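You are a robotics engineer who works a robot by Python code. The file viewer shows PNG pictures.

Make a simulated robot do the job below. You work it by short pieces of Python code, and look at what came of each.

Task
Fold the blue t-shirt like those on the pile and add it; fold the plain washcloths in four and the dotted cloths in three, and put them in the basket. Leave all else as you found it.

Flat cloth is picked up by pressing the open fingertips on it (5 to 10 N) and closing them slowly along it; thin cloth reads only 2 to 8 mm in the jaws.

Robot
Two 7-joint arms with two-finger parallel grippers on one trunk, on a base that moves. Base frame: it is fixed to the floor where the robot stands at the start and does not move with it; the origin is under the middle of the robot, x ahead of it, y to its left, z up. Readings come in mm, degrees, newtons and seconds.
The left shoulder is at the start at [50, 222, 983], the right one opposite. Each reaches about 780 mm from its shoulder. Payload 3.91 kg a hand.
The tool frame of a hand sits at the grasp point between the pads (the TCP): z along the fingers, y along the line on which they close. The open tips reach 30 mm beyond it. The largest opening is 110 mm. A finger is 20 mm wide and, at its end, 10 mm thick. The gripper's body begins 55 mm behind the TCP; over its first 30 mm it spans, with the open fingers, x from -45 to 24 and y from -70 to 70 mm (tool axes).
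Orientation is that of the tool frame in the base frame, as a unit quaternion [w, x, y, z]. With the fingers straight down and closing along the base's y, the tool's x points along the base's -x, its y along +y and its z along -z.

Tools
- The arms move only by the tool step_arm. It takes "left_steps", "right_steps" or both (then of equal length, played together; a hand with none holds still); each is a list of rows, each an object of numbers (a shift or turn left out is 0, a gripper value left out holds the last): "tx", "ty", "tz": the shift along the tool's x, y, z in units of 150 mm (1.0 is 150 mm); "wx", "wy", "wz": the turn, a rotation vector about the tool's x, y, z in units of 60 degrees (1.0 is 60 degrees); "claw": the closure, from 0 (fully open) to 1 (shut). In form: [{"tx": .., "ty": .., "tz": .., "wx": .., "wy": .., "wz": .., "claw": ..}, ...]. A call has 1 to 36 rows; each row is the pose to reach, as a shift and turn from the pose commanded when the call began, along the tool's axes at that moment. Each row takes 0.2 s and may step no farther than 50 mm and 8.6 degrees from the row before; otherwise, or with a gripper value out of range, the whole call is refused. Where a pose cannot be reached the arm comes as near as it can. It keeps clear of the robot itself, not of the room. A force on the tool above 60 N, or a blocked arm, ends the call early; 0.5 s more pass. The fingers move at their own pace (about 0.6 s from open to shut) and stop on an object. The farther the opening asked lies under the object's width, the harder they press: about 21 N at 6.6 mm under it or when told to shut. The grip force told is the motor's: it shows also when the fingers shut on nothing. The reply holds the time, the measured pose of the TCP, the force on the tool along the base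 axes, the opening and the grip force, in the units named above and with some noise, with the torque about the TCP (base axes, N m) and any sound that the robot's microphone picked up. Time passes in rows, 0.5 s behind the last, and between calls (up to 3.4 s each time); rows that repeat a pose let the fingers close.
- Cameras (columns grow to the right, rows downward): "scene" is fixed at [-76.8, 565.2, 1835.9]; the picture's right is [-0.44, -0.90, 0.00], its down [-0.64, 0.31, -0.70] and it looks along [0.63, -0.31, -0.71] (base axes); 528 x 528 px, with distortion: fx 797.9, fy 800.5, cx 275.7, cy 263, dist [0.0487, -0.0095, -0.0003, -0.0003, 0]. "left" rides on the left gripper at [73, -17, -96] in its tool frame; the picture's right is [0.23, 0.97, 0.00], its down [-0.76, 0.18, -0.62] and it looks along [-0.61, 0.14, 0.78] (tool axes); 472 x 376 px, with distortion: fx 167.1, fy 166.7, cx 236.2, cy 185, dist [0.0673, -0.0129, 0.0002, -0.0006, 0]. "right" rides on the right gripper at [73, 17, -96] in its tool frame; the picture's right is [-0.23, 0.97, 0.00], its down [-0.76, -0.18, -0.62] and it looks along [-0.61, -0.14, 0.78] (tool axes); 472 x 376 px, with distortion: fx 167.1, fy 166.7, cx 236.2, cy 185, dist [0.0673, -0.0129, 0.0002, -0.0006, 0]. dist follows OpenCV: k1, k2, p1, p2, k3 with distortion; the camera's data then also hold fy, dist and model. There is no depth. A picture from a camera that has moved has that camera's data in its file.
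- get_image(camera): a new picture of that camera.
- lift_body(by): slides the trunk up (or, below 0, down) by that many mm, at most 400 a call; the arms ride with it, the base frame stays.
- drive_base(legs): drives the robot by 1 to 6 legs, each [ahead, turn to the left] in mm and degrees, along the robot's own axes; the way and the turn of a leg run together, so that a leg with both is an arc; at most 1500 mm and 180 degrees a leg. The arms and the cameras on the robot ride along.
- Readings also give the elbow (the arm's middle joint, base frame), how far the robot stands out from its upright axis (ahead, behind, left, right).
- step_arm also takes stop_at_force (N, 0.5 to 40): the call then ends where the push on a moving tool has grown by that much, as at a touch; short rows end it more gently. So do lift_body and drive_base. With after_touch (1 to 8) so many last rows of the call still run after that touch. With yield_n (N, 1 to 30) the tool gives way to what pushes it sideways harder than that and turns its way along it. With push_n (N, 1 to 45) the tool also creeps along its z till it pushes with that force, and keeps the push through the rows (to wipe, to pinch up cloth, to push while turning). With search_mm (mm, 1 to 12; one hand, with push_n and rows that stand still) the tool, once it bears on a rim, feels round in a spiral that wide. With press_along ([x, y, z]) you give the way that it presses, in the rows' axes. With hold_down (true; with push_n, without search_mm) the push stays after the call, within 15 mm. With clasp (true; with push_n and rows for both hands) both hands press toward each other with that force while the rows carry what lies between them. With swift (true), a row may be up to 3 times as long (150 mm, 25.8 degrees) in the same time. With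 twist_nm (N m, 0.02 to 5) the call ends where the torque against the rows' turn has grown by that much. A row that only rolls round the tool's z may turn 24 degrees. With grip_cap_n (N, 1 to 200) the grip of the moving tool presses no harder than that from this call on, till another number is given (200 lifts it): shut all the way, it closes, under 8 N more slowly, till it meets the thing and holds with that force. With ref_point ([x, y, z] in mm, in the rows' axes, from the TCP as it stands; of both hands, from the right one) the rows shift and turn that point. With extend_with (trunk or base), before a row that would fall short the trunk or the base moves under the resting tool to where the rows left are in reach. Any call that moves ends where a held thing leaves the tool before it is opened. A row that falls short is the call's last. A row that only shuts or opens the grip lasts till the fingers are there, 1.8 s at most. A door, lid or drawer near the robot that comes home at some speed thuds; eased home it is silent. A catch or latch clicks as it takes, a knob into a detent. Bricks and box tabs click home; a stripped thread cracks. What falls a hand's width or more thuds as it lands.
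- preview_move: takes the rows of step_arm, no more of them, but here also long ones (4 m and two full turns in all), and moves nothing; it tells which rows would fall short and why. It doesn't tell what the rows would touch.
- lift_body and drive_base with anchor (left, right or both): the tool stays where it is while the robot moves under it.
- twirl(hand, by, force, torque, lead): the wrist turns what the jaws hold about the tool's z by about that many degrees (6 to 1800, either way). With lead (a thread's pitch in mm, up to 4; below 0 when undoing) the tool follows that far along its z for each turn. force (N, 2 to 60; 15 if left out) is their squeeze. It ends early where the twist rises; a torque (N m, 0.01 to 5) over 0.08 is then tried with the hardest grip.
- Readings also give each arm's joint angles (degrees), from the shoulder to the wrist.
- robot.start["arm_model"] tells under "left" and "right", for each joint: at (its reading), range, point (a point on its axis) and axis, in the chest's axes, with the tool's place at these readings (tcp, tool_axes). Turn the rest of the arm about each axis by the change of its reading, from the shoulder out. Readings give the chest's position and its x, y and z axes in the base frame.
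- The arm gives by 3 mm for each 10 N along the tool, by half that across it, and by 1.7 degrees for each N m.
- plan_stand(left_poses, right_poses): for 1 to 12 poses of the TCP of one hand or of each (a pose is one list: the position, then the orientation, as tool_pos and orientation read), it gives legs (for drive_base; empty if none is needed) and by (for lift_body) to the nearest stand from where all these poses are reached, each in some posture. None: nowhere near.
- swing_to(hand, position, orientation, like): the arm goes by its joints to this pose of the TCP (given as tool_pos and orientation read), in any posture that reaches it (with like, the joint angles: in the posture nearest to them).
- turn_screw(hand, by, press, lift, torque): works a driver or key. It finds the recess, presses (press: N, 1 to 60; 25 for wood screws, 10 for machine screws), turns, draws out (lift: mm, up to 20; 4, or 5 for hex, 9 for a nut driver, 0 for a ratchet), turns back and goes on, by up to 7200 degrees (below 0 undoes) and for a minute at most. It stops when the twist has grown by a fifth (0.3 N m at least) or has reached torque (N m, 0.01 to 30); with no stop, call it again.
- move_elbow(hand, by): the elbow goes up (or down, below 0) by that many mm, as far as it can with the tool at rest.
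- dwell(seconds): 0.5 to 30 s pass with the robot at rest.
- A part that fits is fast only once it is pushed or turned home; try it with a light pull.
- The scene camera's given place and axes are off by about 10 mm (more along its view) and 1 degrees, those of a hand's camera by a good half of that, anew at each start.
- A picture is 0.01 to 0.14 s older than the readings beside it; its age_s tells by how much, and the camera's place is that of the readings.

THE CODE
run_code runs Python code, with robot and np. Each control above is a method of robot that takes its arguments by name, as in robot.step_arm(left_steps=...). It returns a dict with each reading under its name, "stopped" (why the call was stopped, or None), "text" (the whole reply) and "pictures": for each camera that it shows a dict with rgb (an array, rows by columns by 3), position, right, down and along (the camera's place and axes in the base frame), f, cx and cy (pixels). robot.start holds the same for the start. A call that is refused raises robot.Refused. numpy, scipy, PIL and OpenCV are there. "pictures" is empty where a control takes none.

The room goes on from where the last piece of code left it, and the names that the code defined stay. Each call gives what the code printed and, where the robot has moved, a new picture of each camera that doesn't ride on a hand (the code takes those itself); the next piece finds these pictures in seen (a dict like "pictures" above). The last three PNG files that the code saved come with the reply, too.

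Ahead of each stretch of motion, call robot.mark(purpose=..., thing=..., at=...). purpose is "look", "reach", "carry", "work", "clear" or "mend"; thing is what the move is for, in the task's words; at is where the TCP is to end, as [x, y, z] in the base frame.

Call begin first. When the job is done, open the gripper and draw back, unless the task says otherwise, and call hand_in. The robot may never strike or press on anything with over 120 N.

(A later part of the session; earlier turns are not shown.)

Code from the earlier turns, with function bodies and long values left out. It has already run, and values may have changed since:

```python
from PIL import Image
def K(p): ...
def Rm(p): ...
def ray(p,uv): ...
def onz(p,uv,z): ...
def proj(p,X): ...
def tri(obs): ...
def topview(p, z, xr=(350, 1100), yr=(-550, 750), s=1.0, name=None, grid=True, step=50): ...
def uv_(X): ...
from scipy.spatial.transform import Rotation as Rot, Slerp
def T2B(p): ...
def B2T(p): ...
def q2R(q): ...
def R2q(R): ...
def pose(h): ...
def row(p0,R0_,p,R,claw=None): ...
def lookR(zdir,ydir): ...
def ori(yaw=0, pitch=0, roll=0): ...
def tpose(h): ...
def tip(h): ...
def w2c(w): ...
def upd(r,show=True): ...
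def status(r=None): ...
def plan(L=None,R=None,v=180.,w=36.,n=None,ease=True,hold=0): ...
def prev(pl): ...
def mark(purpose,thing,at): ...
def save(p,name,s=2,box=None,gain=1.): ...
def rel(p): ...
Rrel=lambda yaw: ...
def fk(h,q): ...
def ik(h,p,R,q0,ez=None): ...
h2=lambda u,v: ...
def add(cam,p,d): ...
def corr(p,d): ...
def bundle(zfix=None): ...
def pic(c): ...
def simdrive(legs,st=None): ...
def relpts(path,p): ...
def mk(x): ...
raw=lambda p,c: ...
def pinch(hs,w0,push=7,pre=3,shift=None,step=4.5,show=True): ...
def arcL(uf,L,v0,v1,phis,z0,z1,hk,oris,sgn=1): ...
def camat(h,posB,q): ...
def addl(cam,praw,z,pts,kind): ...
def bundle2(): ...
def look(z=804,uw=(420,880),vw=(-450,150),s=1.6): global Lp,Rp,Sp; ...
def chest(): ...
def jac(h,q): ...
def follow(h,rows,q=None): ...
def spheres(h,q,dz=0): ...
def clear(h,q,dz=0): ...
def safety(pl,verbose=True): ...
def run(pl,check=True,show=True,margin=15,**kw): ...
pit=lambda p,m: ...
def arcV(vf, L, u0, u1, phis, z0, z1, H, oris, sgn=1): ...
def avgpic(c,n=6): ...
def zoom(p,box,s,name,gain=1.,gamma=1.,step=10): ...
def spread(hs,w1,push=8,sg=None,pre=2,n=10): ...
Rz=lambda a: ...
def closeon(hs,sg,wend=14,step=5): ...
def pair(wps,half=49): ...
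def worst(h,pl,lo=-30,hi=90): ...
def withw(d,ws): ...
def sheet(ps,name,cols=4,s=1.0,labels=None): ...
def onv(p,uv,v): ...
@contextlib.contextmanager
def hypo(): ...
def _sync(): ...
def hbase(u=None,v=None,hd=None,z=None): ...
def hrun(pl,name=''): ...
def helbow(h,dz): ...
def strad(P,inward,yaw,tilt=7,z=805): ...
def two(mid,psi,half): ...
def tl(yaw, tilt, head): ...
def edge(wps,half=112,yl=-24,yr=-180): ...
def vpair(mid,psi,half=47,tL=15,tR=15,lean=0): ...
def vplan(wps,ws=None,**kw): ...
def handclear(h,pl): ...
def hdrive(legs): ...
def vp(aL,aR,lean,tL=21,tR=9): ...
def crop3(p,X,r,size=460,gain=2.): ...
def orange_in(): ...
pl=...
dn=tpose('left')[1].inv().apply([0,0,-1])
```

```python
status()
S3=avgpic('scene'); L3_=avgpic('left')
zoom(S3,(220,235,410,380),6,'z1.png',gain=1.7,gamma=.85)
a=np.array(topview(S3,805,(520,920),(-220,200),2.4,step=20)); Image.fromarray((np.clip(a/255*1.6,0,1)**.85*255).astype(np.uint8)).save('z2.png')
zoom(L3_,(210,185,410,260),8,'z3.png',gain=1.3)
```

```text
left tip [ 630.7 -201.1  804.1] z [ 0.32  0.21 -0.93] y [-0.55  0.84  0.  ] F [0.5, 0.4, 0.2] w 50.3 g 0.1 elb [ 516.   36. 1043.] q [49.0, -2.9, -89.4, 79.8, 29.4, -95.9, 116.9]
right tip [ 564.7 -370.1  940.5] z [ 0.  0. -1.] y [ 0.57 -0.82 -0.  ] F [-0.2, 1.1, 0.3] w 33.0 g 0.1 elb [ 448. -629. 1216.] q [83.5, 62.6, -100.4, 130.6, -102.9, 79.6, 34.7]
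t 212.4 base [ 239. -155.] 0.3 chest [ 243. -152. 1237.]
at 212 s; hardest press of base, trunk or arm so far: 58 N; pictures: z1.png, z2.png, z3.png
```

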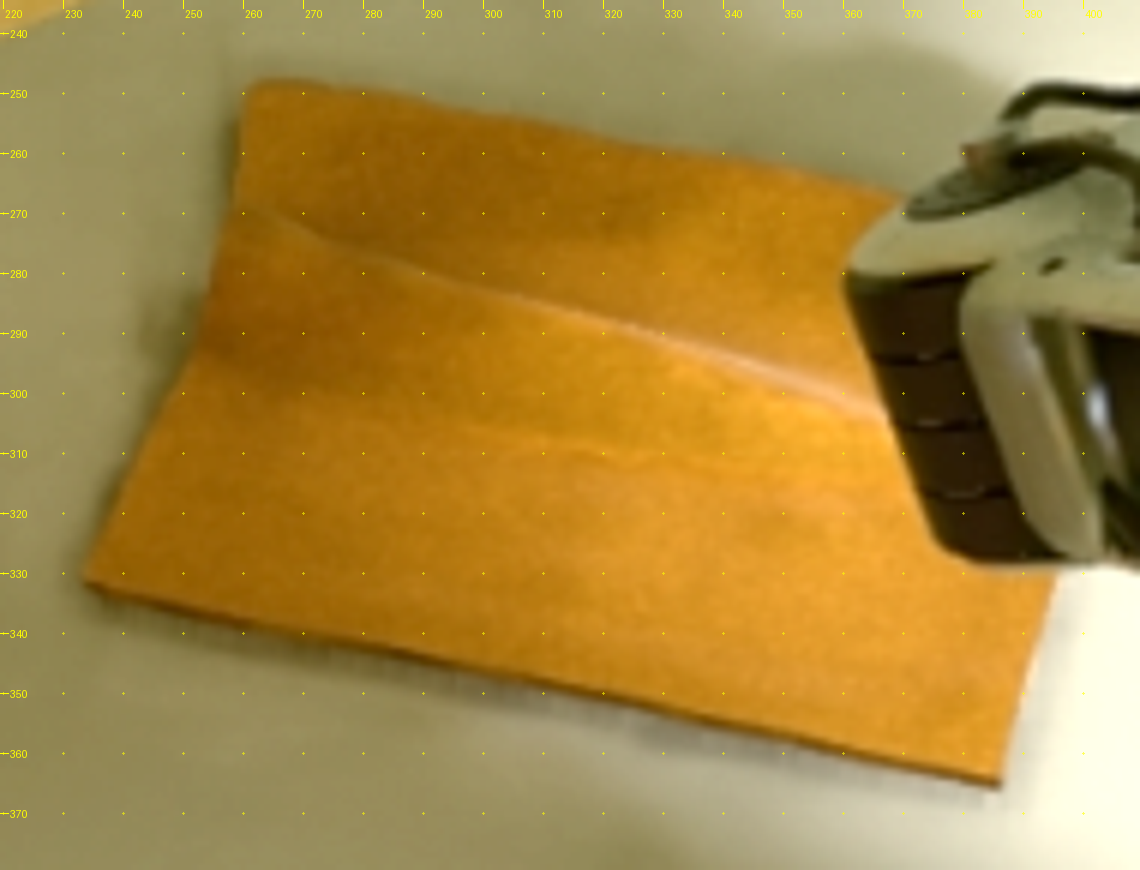

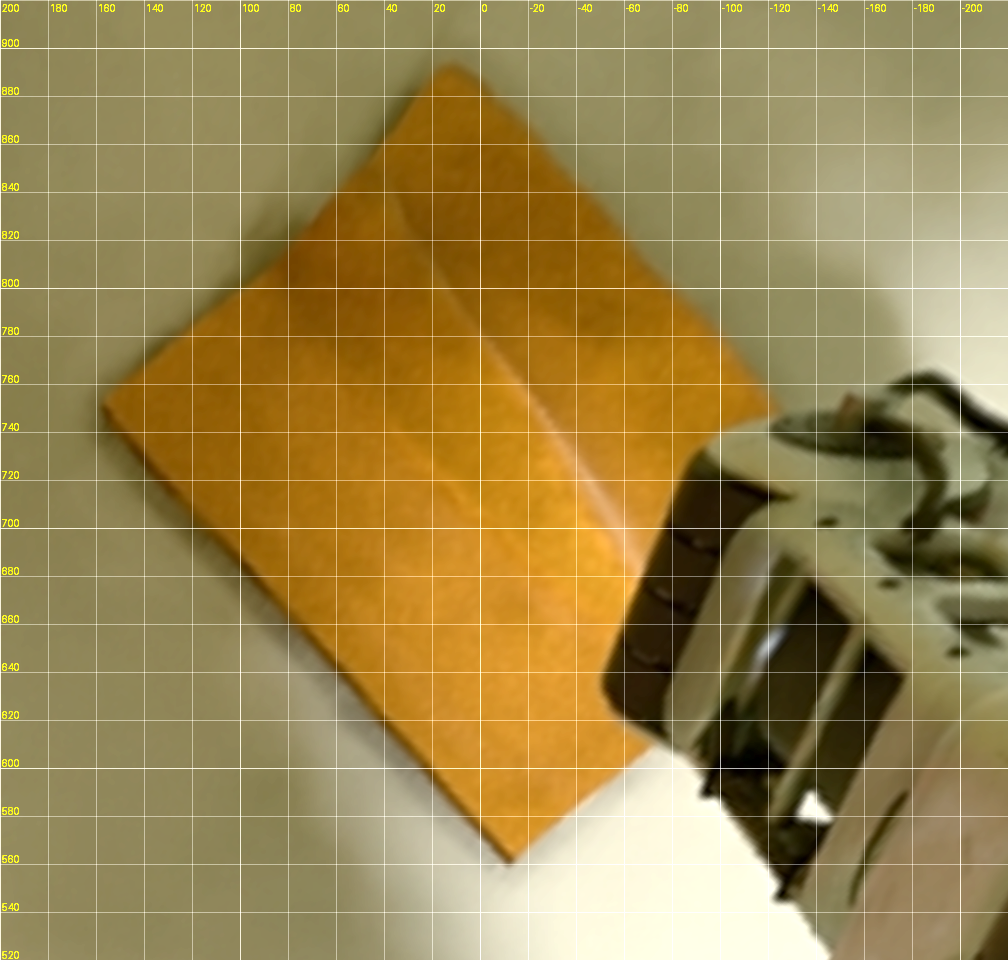

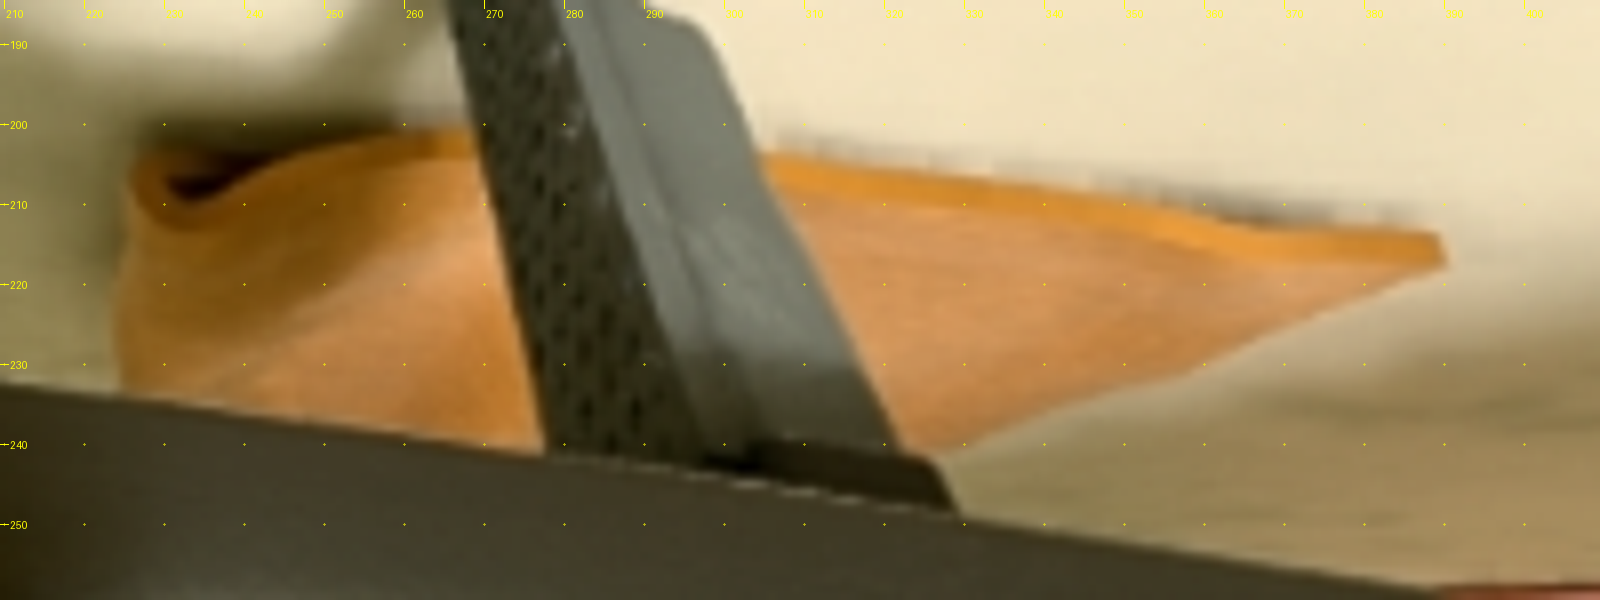

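```python
def stro(yaw,inward,tilt=7,along=0,ahead=0):
    """tool closing across an edge; fingers lean by tilt toward heading inward, and by along toward heading ahead"""
    def rv(t,h): a=np.radians(h); return Rot.from_rotvec(np.radians(t)*np.array([np.sin(a),-np.cos(a),0]))
    return rv(tilt,inward)*rv(along,ahead)*ori(yaw)
print(onz(S3,(233.3,331),807).round(1),onz(S3,(386,364),807).round(1),tri([(S3,(386,364)),(L3_,(390,218))]))
oL=stro(41.6,-48.4,7,16,41.6); oR=stro(-138.4,-48.4,7,10,41.6)
WL=[([640,-150,850],tl(35,22,35),45),([690,20,862],tl(40,25,41),36),([738,126,838],stro(41.6,-48.4,7,22,41.6),32)]
WR=[([566,-350,935],ori(-143),32),([575,-180,890],stro(-140,-48.4,3,8,41.6),32),([580,-16,838],oR,32)]
pl=plan(L=WL,R=WR,v=200); safety(pl); prev(pl); print(worst('left',pl))
pl2=plan(L=WL+[([748.4,136.3,806],oL,32)],R=WR+[([581.8,-11.7,805],oR,32)],v=200); safety(pl2); prev(pl2)
```

```text
[751.1 157.9 807. ] [561.6 -13.4 807. ] (array([562.9, -14.3, 805.6]), [np.float64(0.5), np.float64(0.5)])
  left end elbow [ 458.  284. 1112.] q [ 52.  49. -76.  97.  41. -72.  97.] ['shelf:wrist 2 (row 9)', 'basketfront:wrist 25 (row 9)']
  right end elbow [ 559. -301. 1121.] q [  67.  -10. -105.   83. -124.   78.   59.] []
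rows 12 | every row is in reach
[38, 33, 34, 39, 45, 34, 11, 0, -2, 0, 8, 7]
  left end elbow [ 463.  276. 1105.] q [ 51.  47. -76.  87.  48. -65.  88.] ['shelf:wrist 1 (row 10)', 'basketfront:wrist 24 (row 10)']
  right end elbow [ 549. -292. 1106.] q [  64.  -12. -107.   77. -126.   74.   58.] []
rows 14 | every row is in reach
at 212 s; hardest press of base, trunk or arm so far: 58 N; pictures: scene
```

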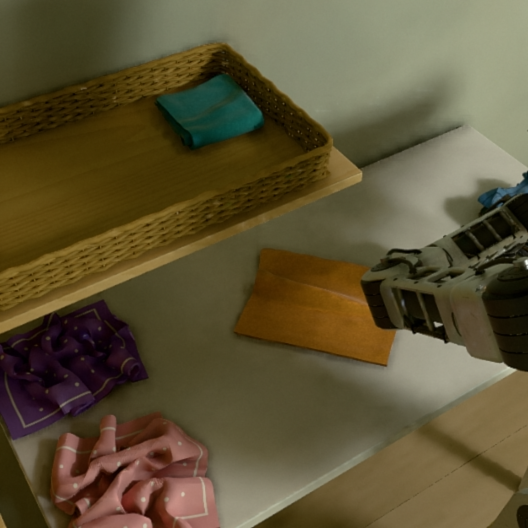

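```python
WL=[([622,-170,838],tl(35,26,30),45),([670,10,842],tl(40,32,25),36),([742,131,823],stro(41.6,-48.4,7,22,41.6),32)]
WR=[([566,-350,935],ori(-143),32),([575,-180,885],stro(-140,-48.4,3,8,41.6),32),([581,-14,828],oR,32)]
pl=plan(L=WL,R=WR,v=200); print(worst('left',pl))
mark('reach','orange washcloth',[748,136,835])
run(pl,margin=15)
look(0)
Lq,Rq=avgpic('left'),avgpic('right')
a=np.hstack([np.array(topview(Lq,807,(660,800),(70,200),6,step=10)),np.array(topview(Rq,807,(530,670),(-70,60),6,step=10))]); Image.fromarray((np.clip(a/255*1.6,0,1)**.85*255).astype(np.uint8)).save('z3.png')
```

```text
[38, 34, 34, 38, 47, 59, 67, 51, 39, 27, 18, 14]
  left end elbow [ 466.  282. 1120.] q [ 56.  49. -84.  94.  42. -67.  99.] ['shelf:wrist 24 (row 11)', 'basketfront:wrist 46 (row 12)']
  right end elbow [ 555. -298. 1115.] q [  66.  -11. -105.   81. -125.   77.   59.] []
left tip [742.8 131.3 823.1] z [ 0.36  0.16 -0.92] y [-0.66  0.74 -0.13] F [-1.1, -1.3, 0.3] w 33.0 g 0.1 elb [ 467.  283. 1121.] q [56.5, 49.2, -84.3, 94.1, 42.1, -66.5, 99.1]
right tip [580.8 -14.9 826.3] z [ 0.21  0.02 -0.98] y [ 0.65 -0.75  0.12] F [0.3, 0.6, 0.2] w 33.0 g 0.0 elb [ 553. -300. 1110.] q [65.2, -10.6, -104.2, 81.1, -125.3, 78.4, 58.2]
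t 215.2 base [ 239. -155.] 0.3 chest [ 243. -153. 1236.]
{"left joints allow a turn about the tool's z of": [300.0, -140.0], "right joints allow a turn about the tool's z of": [140.0, -240.0], 'hardest press of base, trunk or arm so far': '58 N'}
at 215 s; hardest press of base, trunk or arm so far: 58 N; pictures: scene, hands.png, z3.png
```

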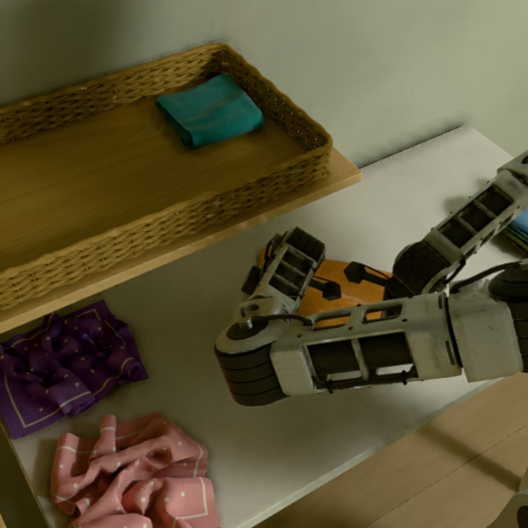

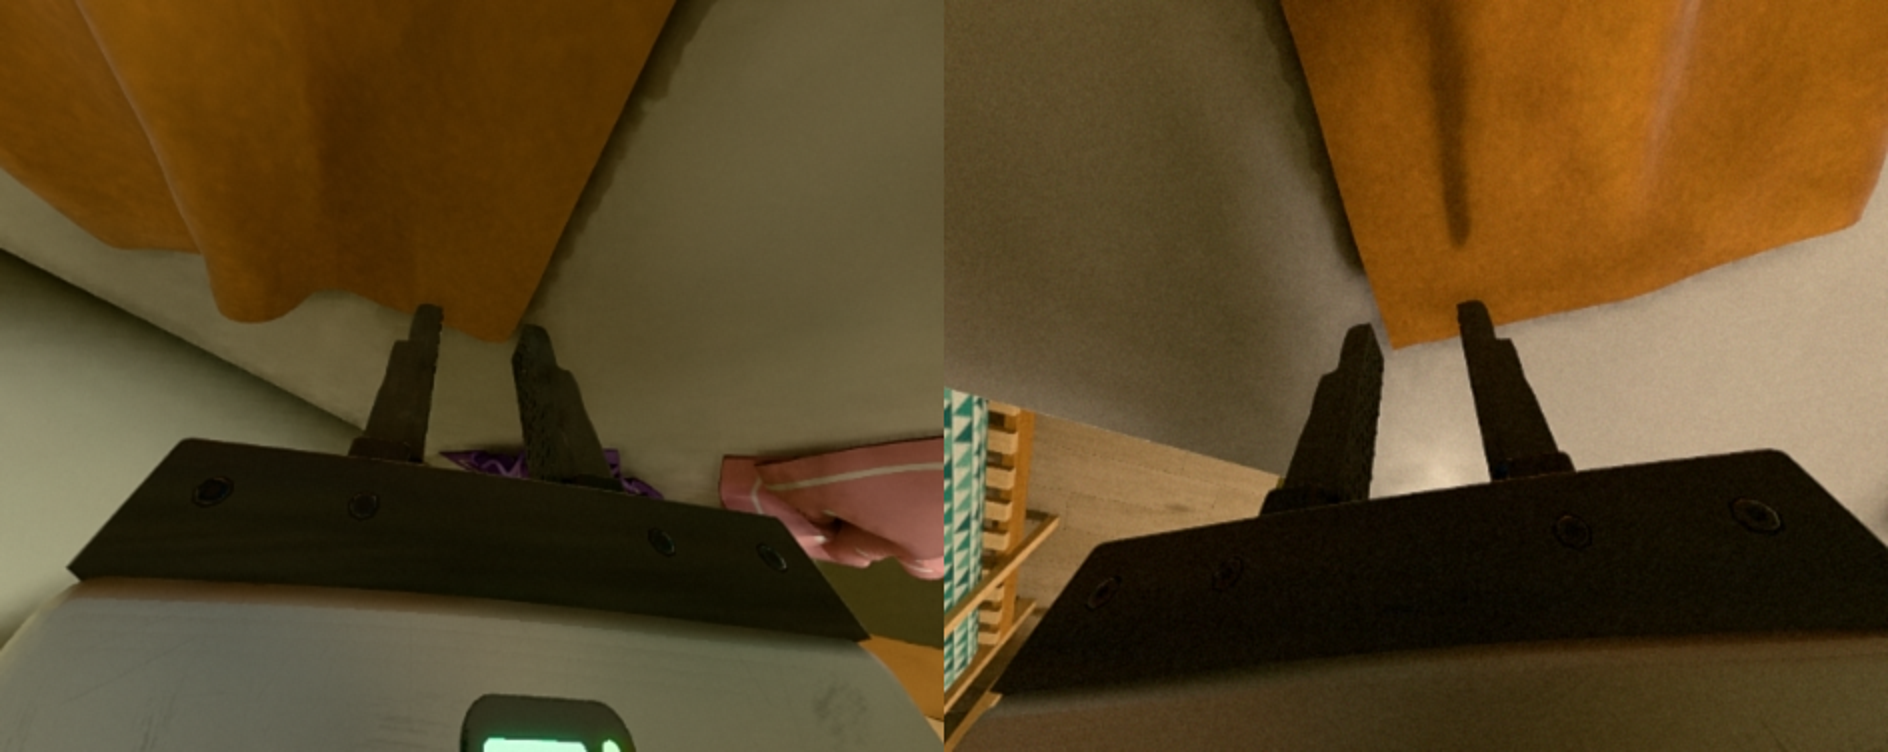

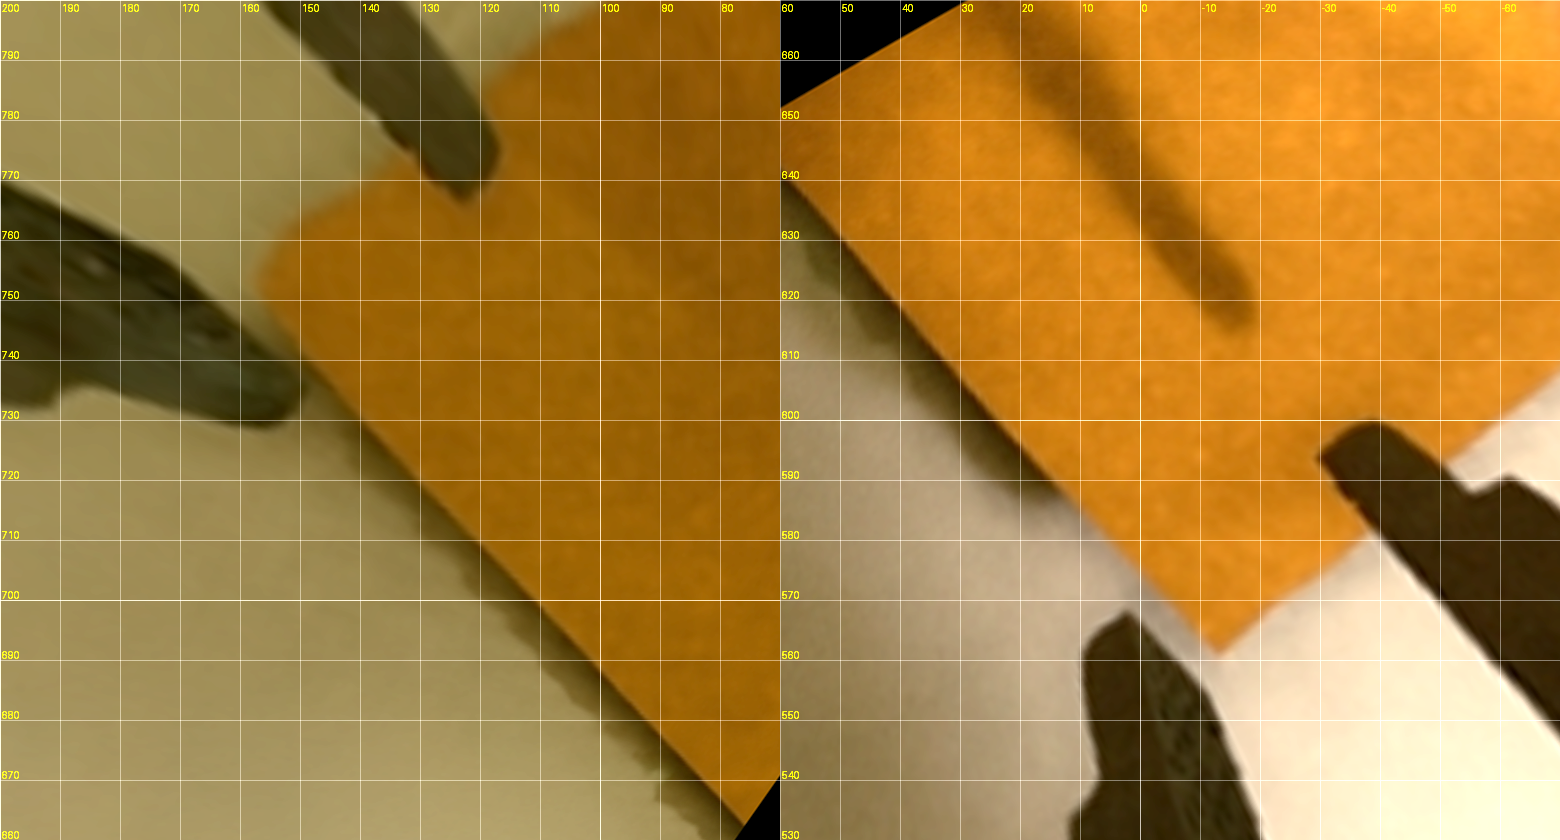

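```python
oL=stro(43,-47,7,16,43); oR=stro(-137,-47,7,8,43)
pl=plan(L=[([751,141,806.5],oL,32)],R=[([580.9,-11.8,805],oR,32)],v=70)
run(pl,margin=15,show=False)
pinch(['left','right'],32,push=6,pre=2)
look(0)
```

```text
left end elbow [ 471.  278. 1120.] q [ 57.  48. -83.  86.  52. -63.  91.] ['shelf:wrist 26 (row 1)', 'basketfront:wrist 47 (row 1)']
  right end elbow [ 547. -290. 1101.] q [  63.  -12. -106.   76. -125.   76.   54.] []
left tip [751.5 140.  805.5] z [ 0.28  0.1  -0.96] y [-0.68  0.73 -0.12] F [-0.8, -0.1, 7.6] w 4.2 g 21.1 elb [ 472.  276. 1117.] q [56.2, 47.4, -82.6, 85.2, 51.5, -62.8, 90.3]
right tip [581.6 -11.8 803.6] z [ 0.19  0.01 -0.98] y [ 0.68 -0.72  0.13] F [0.8, 1.1, 5.6] w 4.3 g 20.8 elb [ 546. -290. 1101.] q [63.0, -12.6, -105.9, 75.3, -125.2, 76.1, 53.9]
t 220.2 base [ 239. -155.] 0.3 chest [ 242. -153. 1236.]
{"left joints allow a turn about the tool's z of": [280.0, -140.0], "right joints allow a turn about the tool's z of": [140.0, -230.0], 'hardest press of base, trunk or arm so far': '58 N'}
at 220 s; hardest press of base, trunk or arm so far: 58 N; pictures: scene, hands.png
```

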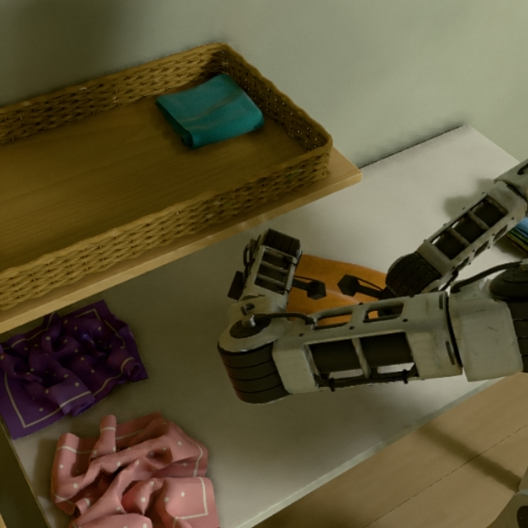

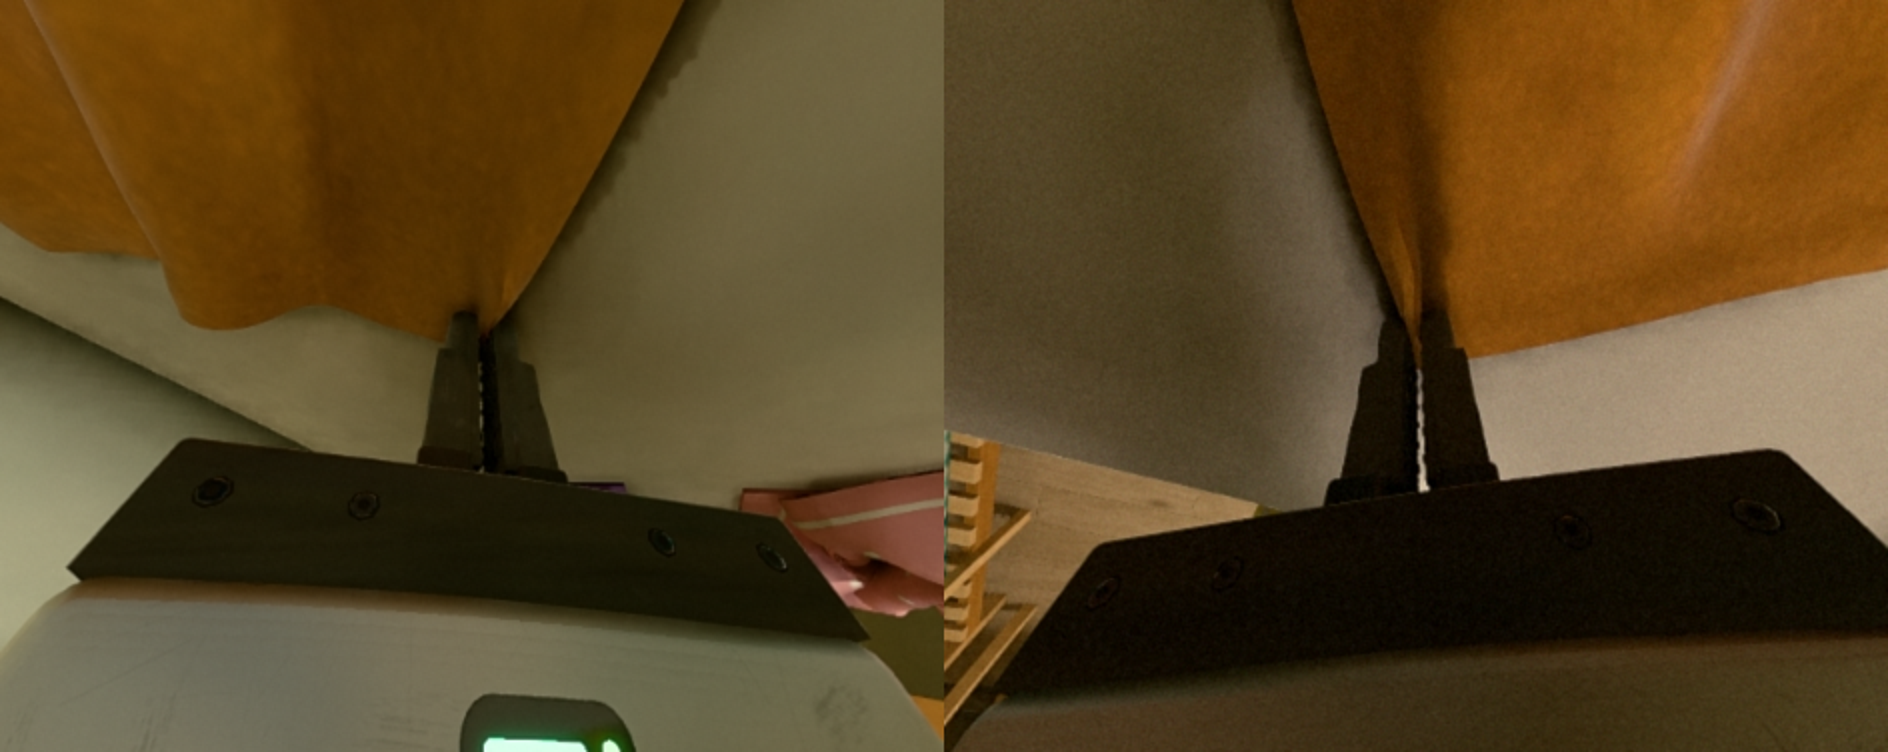

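```python
a1,b1=two((612,22,828),54,113);a2,b2=two((562,-62,910),72,113);a3,b3=two((548,-150,1010),86,113);a4,b4=two((548,-198,1080),90,113)
pl=plan(L=[(a1,stro(50,-35,12,12,50)),(a2,tl(60,10,0)),(a3,tl(66,8,0)),(a4,tl(68,8,0))],R=[(b1,stro(-126,-36,5,6,54)),(b2,tl(-108,4,0)),(b3,tl(-94,6,0)),(b4,tl(-90,8,0))],v=200,w=40)
print(worst('left',pl))
mark('carry','orange washcloth',[548,-198,1110])
run(pl,margin=12)
look(0)
zoom(Sp,(390,170,528,370),5,'z1.png',gain=1.3,gamma=.9)
```

```text
[12, 28, 30, 37, 47, 48, 37, 42, 52, 70, 57, 53]
  left end elbow [ 565.  181. 1198.] q [  80.   25.  -67.  131.   87. -112.  169.] ['shelf:wrist 28 (row 2)', 'basketfront:wrist 51 (row 2)']
  right end elbow [ 486. -598. 1283.] q [104.  52. -88. 139. -83.  92.  -3.] []
left tip [ 548.5  -84.8 1077.3] z [ 0.14  0.01 -0.99] y [-0.92  0.38 -0.13] F [0.4, 0.0, -1.9] w 4.0 g 21.0 elb [ 561.  196. 1252.] q [92.6, 28.6, -78.9, 130.7, 92.0, -99.8, 169.3]
right tip [ 549.4 -311.6 1076.5] z [ 0.13  0.   -0.99] y [ 0.99 -0.    0.13] F [0.0, 2.6, 0.1] w 4.1 g 21.3 elb [ 486. -599. 1281.] q [103.1, 52.7, -88.7, 139.2, -83.6, 91.1, -2.9]
t 223.5 base [ 239. -155.] 0.3 chest [ 243. -152. 1236.]
{"left joints allow a turn about the tool's z of": [340.0, 0.0], "right joints allow a turn about the tool's z of": [170.0, -170.0], 'hardest press of base, trunk or arm so far': '58 N'}
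at 224 s; hardest press of base, trunk or arm so far: 58 N; pictures: scene, hands.png, z1.png
```

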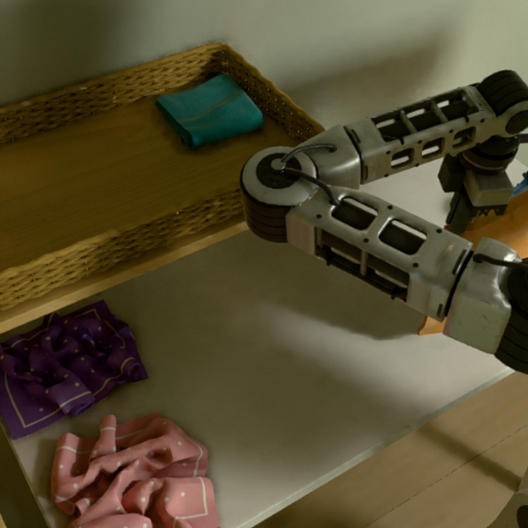

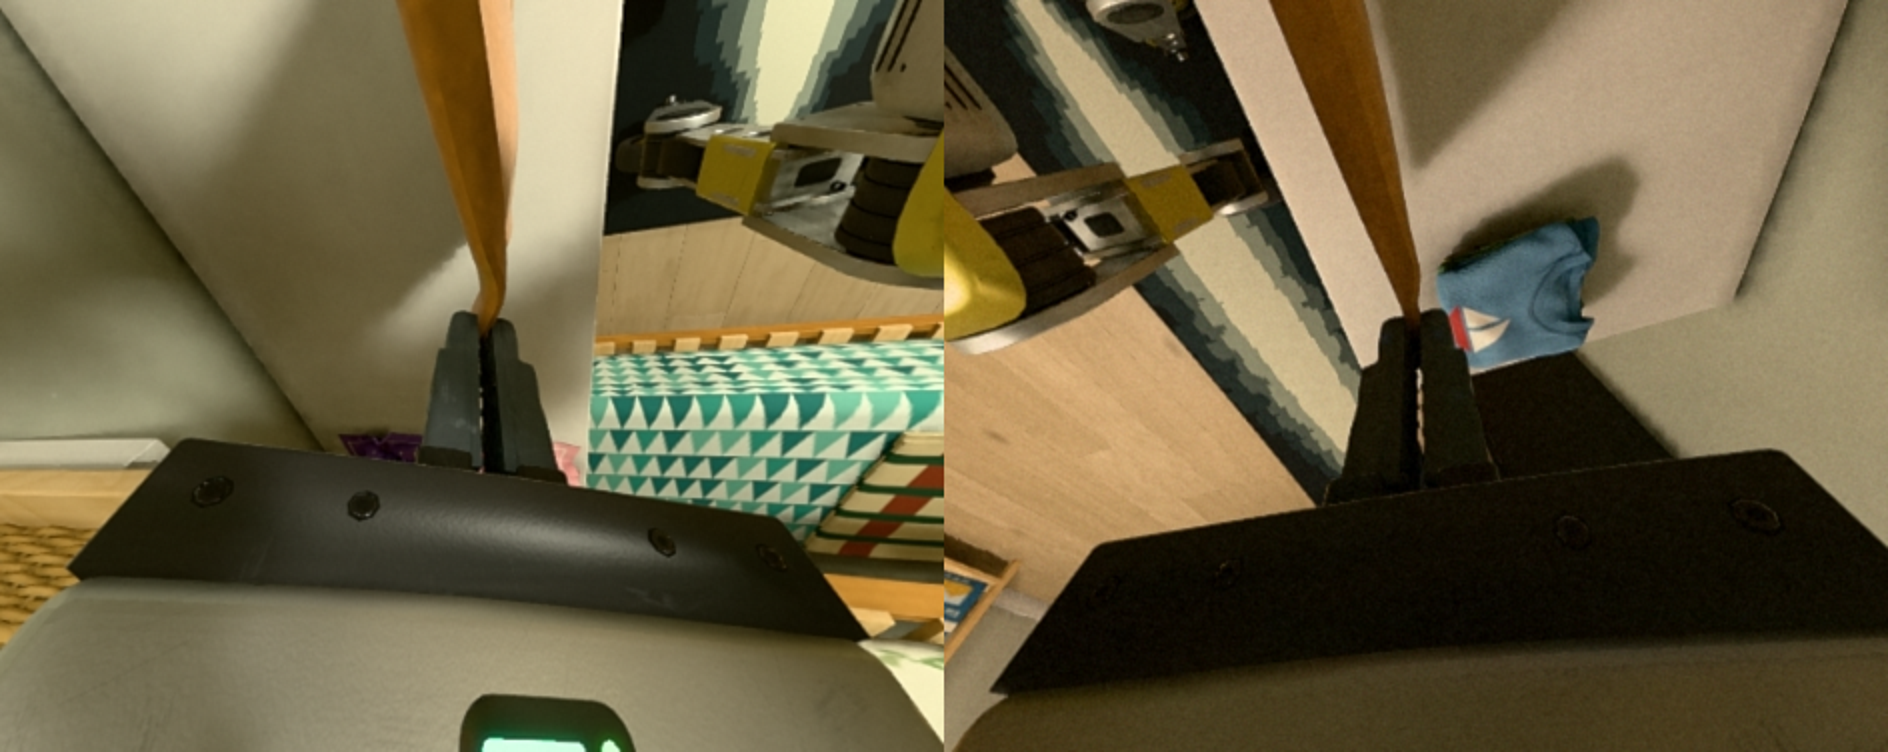

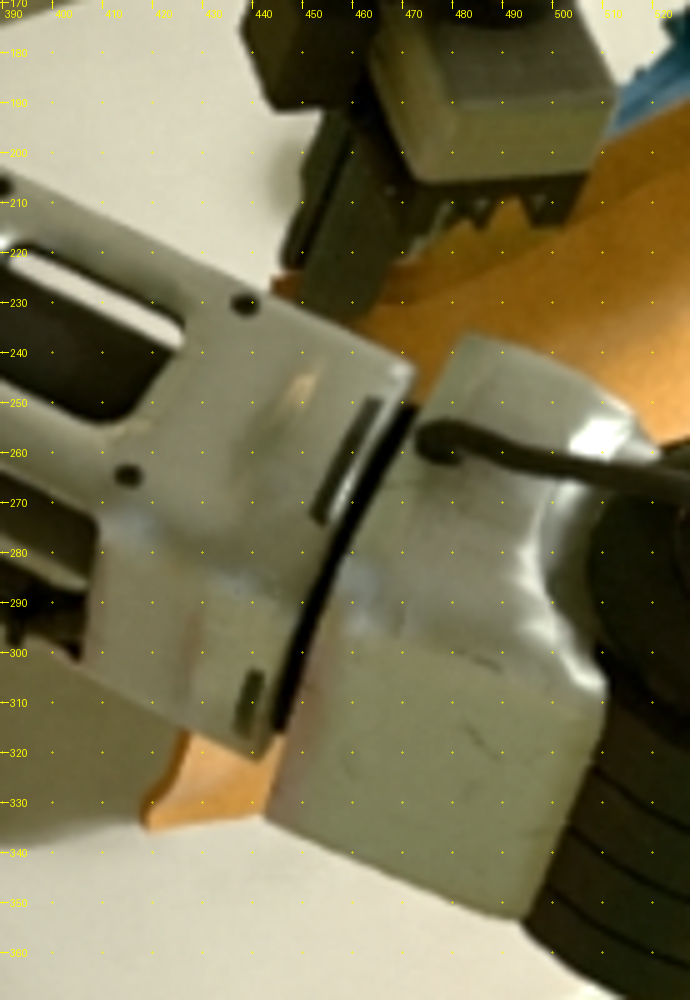

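```python
print(onv(Sp,(419,335),-66),onv(Sp,(419,335),-75), tri([(Sp,(419,335)),(Lp,(254,124))]))
Lq,Rq=avgpic('left'),avgpic('right')
a=np.hstack([np.array(Image.fromarray(Lq['rgb']).crop((190,60,290,200)).resize((700,980),Image.BICUBIC)),np.array(Image.fromarray(Rq['rgb']).crop((170,60,270,200)).resize((700,980),Image.BICUBIC))]);Image.fromarray((np.clip(a/255*1.5,0,1)**.8*255).astype(np.uint8)).save('z1.png')
pl=plan(**edge([((556,-203,1048),90,10),((584,-205,1016),90,12),((640,-207,966),90,17),((694,-207,918),90,22)],half=113.3),v=140)
safety(pl);prev(pl);print(worst('left',pl))
```

```text
[553. -66. 854.] [561. -75. 840.] (array([547.5, -51.2, 874.4]), [np.float64(6.2), np.float64(6.2)])
  left end elbow [ 559.  186. 1174.] q [ 78.  26. -98. 108.  53. -79. 153.] ['shelf:fore 34 (row 9)', 'basketfront:fore 51 (row 9)']
  right end elbow [ 510. -578. 1203.] q [  82.   47. -105.  117. -126.   69.  -11.] []
rows 9 | every row is in reach
[69, 62, 61, 60, 57, 49, 48, 40, 35]
at 226 s; hardest press of base, trunk or arm so far: 58 N; pictures: scene, z1.png
```

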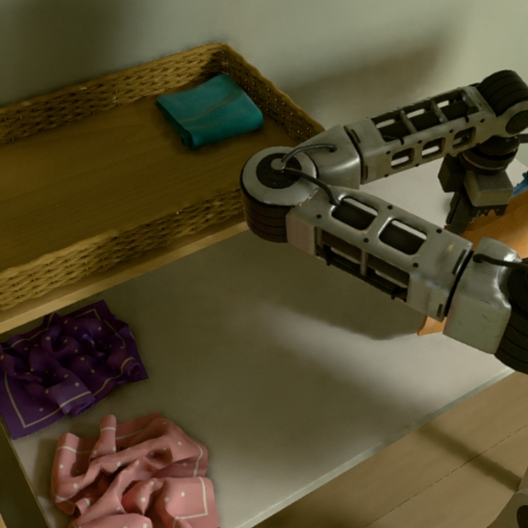

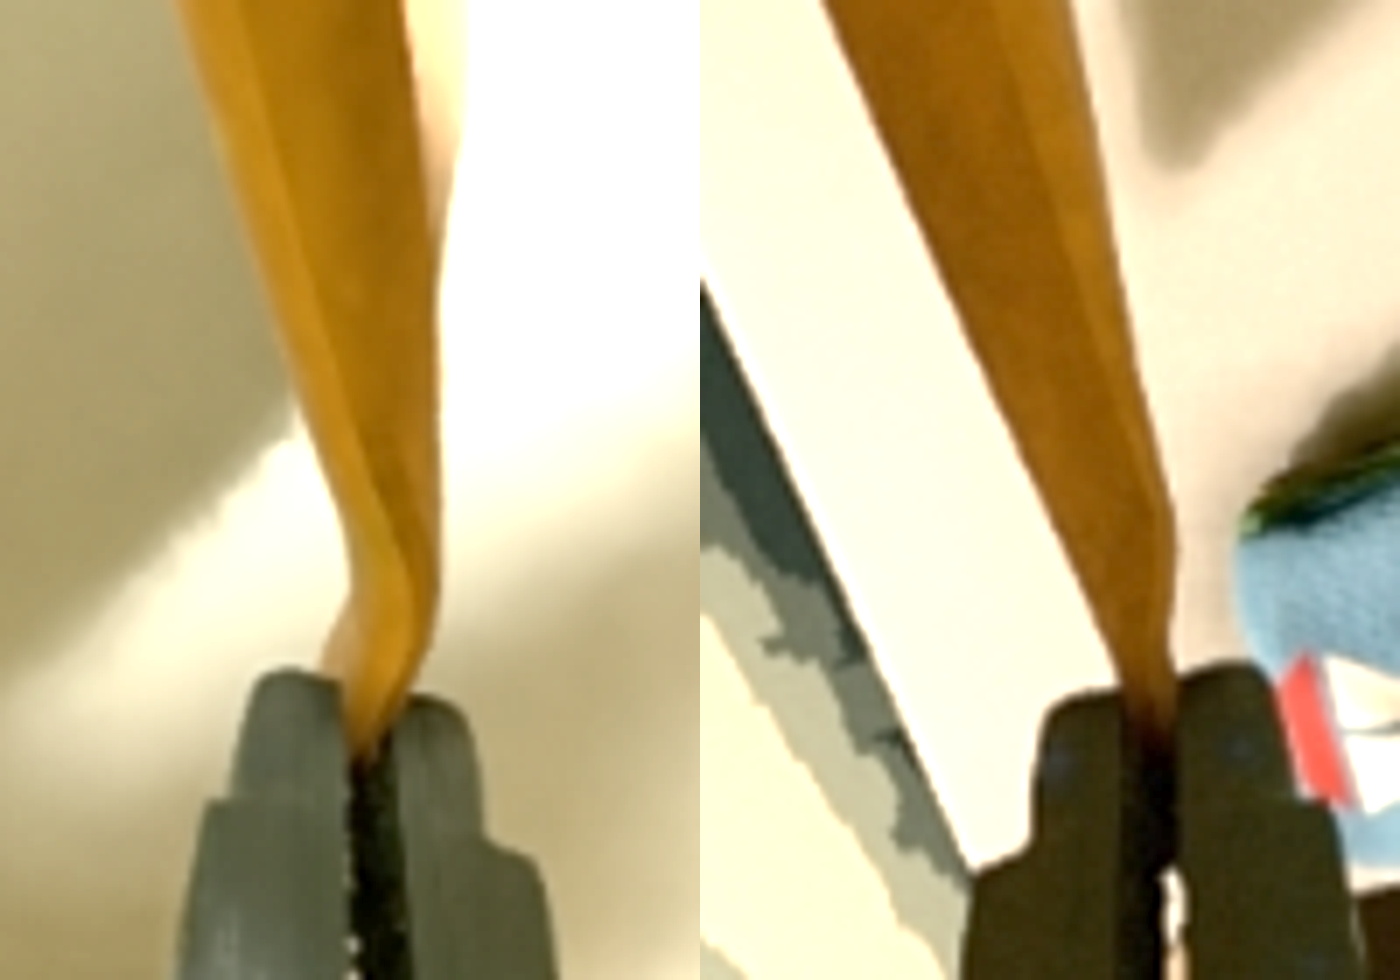

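```python
mark('work','orange washcloth',[694,-207,946])
run(pl)
look(804,(480,780),(-380,-30),2.6)
```

```text
left end elbow [ 559.  186. 1174.] q [ 78.  26. -98. 108.  53. -79. 153.] ['shelf:fore 34 (row 9)', 'basketfront:fore 51 (row 9)']
  right end elbow [ 510. -578. 1203.] q [  82.   47. -105.  117. -126.   69.  -11.] []
left tip [693.2 -93.9 917.2] z [ 0.37  0.   -0.93] y [-0.85  0.4  -0.34] F [-0.4, -0.2, 0.1] w 3.9 g 20.8 elb [ 560.  184. 1176.] q [78.0, 26.2, -98.7, 107.8, 53.2, -78.6, 153.8]
right tip [ 693.9 -319.4  918.3] z [ 0.37 -0.   -0.93] y [0.93 0.01 0.37] F [-1.3, 1.9, -1.0] w 4.0 g 21.3 elb [ 510. -577. 1202.] q [82.5, 46.9, -104.2, 116.5, -125.9, 69.4, -11.0]
t 229.1 base [ 239. -155.] 0.3 chest [ 243. -152. 1236.]
{"left joints allow a turn about the tool's z of": [350.0, -80.0], "right joints allow a turn about the tool's z of": [230.0, -180.0], 'hardest press of base, trunk or arm so far': '58 N'}
at 229 s; hardest press of base, trunk or arm so far: 58 N; pictures: scene, hands.png, tops.png
```

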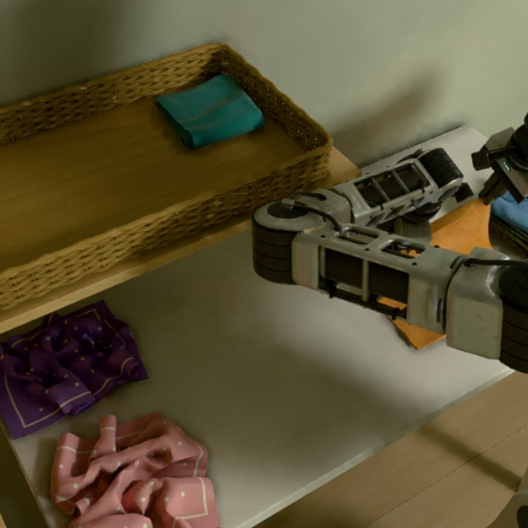

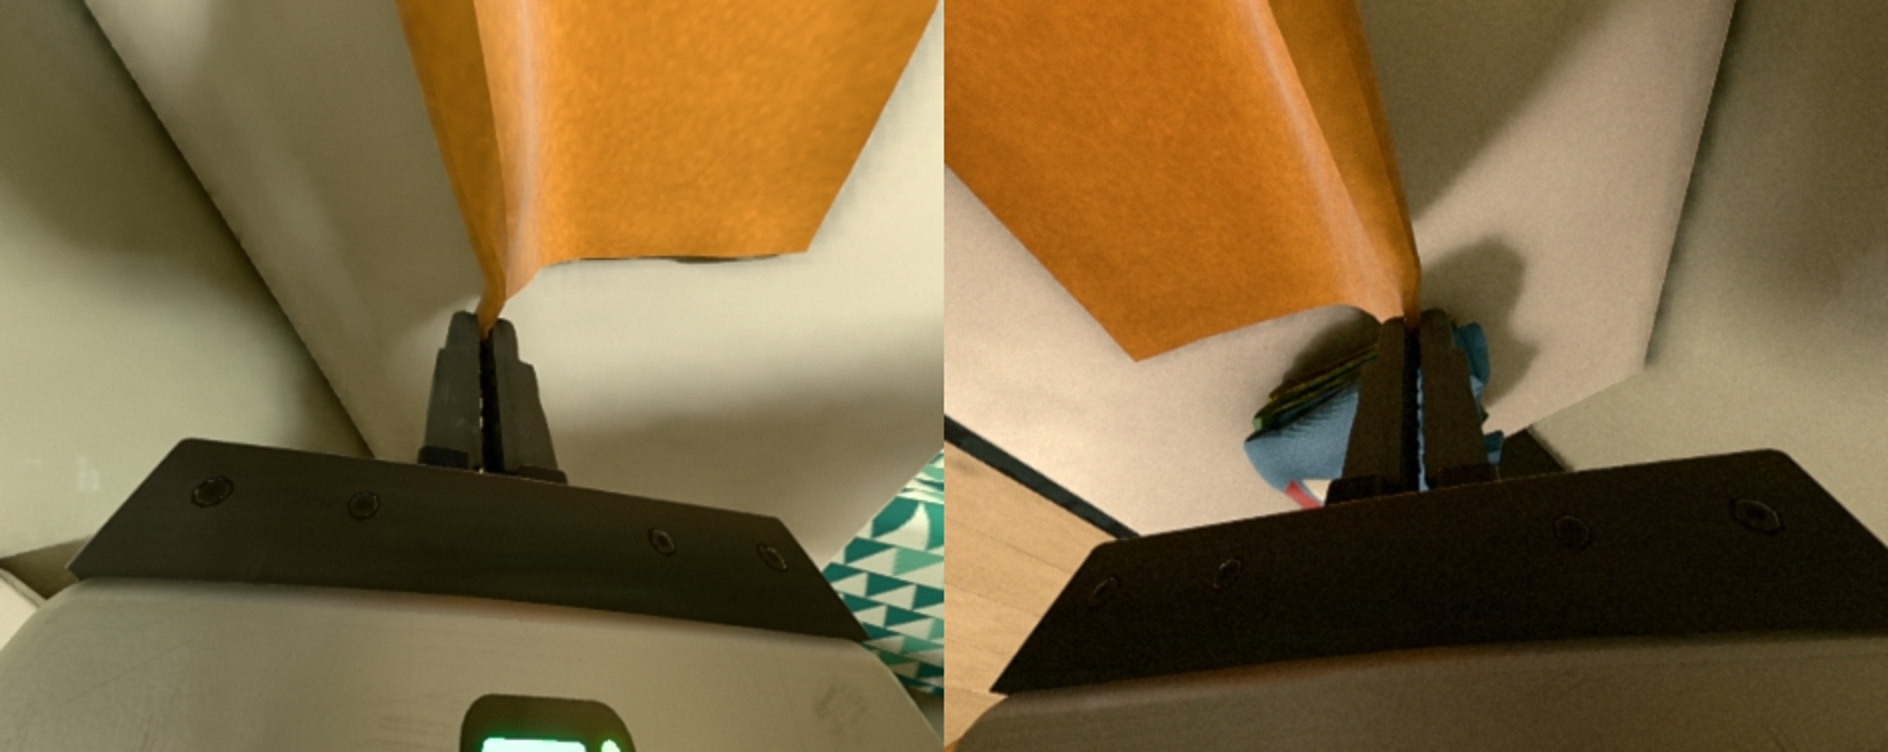

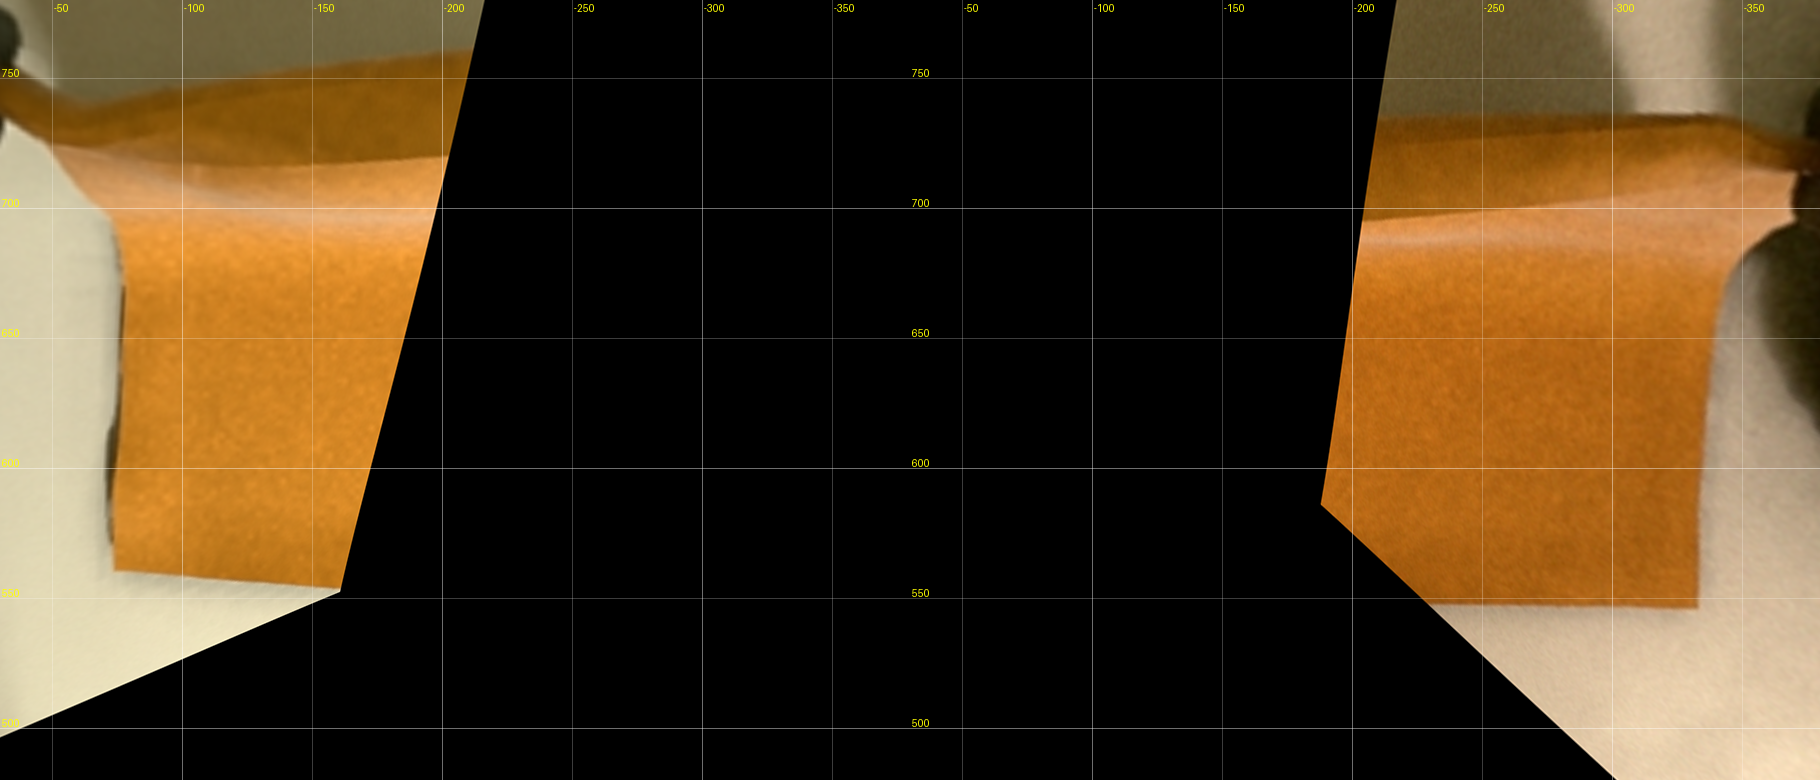

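```python
pl=plan(**edge([((662,-207,902),88.5,18),((622,-206,872),87.3,12),((593,-205.5,838),86.7,5),((580,-205,812),86.7,0)],half=113.3,yl=-14),v=130)
mark('work','orange washcloth',[580,-205,842])
run(pl,margin=12)
look(806,(500,740),(-380,-30),2.6)
```

```text
left end elbow [ 541.  181. 1115.] q [  65.   25. -102.  104.   62.  -75.  157.] ['shelf:fore 36 (row 1)', 'basketfront:fore 54 (row 1)']
  right end elbow [ 504. -570. 1155.] q [  70.   45. -110.  115. -119.   67.   -8.] []
left tip [587.7 -92.3 812.6] z [ 0. -0. -1.] y [-0.95  0.3  -0.01] F [1.2, 0.8, 4.3] w 3.9 g 20.2 elb [ 539.  182. 1113.] q [64.7, 25.5, -100.8, 103.8, 61.6, -75.3, 156.5]
right tip [ 573.9 -317.6  812.3] z [ 0.01  0.01 -1.  ] y [ 1.   -0.06  0.01] F [0.9, 1.6, 2.1] w 4.0 g 21.7 elb [ 502. -571. 1154.] q [70.4, 45.1, -109.7, 114.8, -119.1, 66.5, -7.9]
t 231.1 base [ 239. -155.] 0.3 chest [ 243. -153. 1235.]
{"left joints allow a turn about the tool's z of": [340.0, -60.0], "right joints allow a turn about the tool's z of": [190.0, -180.0], 'hardest press of base, trunk or arm so far': '58 N'}
at 231 s; hardest press of base, trunk or arm so far: 58 N; pictures: scene, hands.png, tops.png
```

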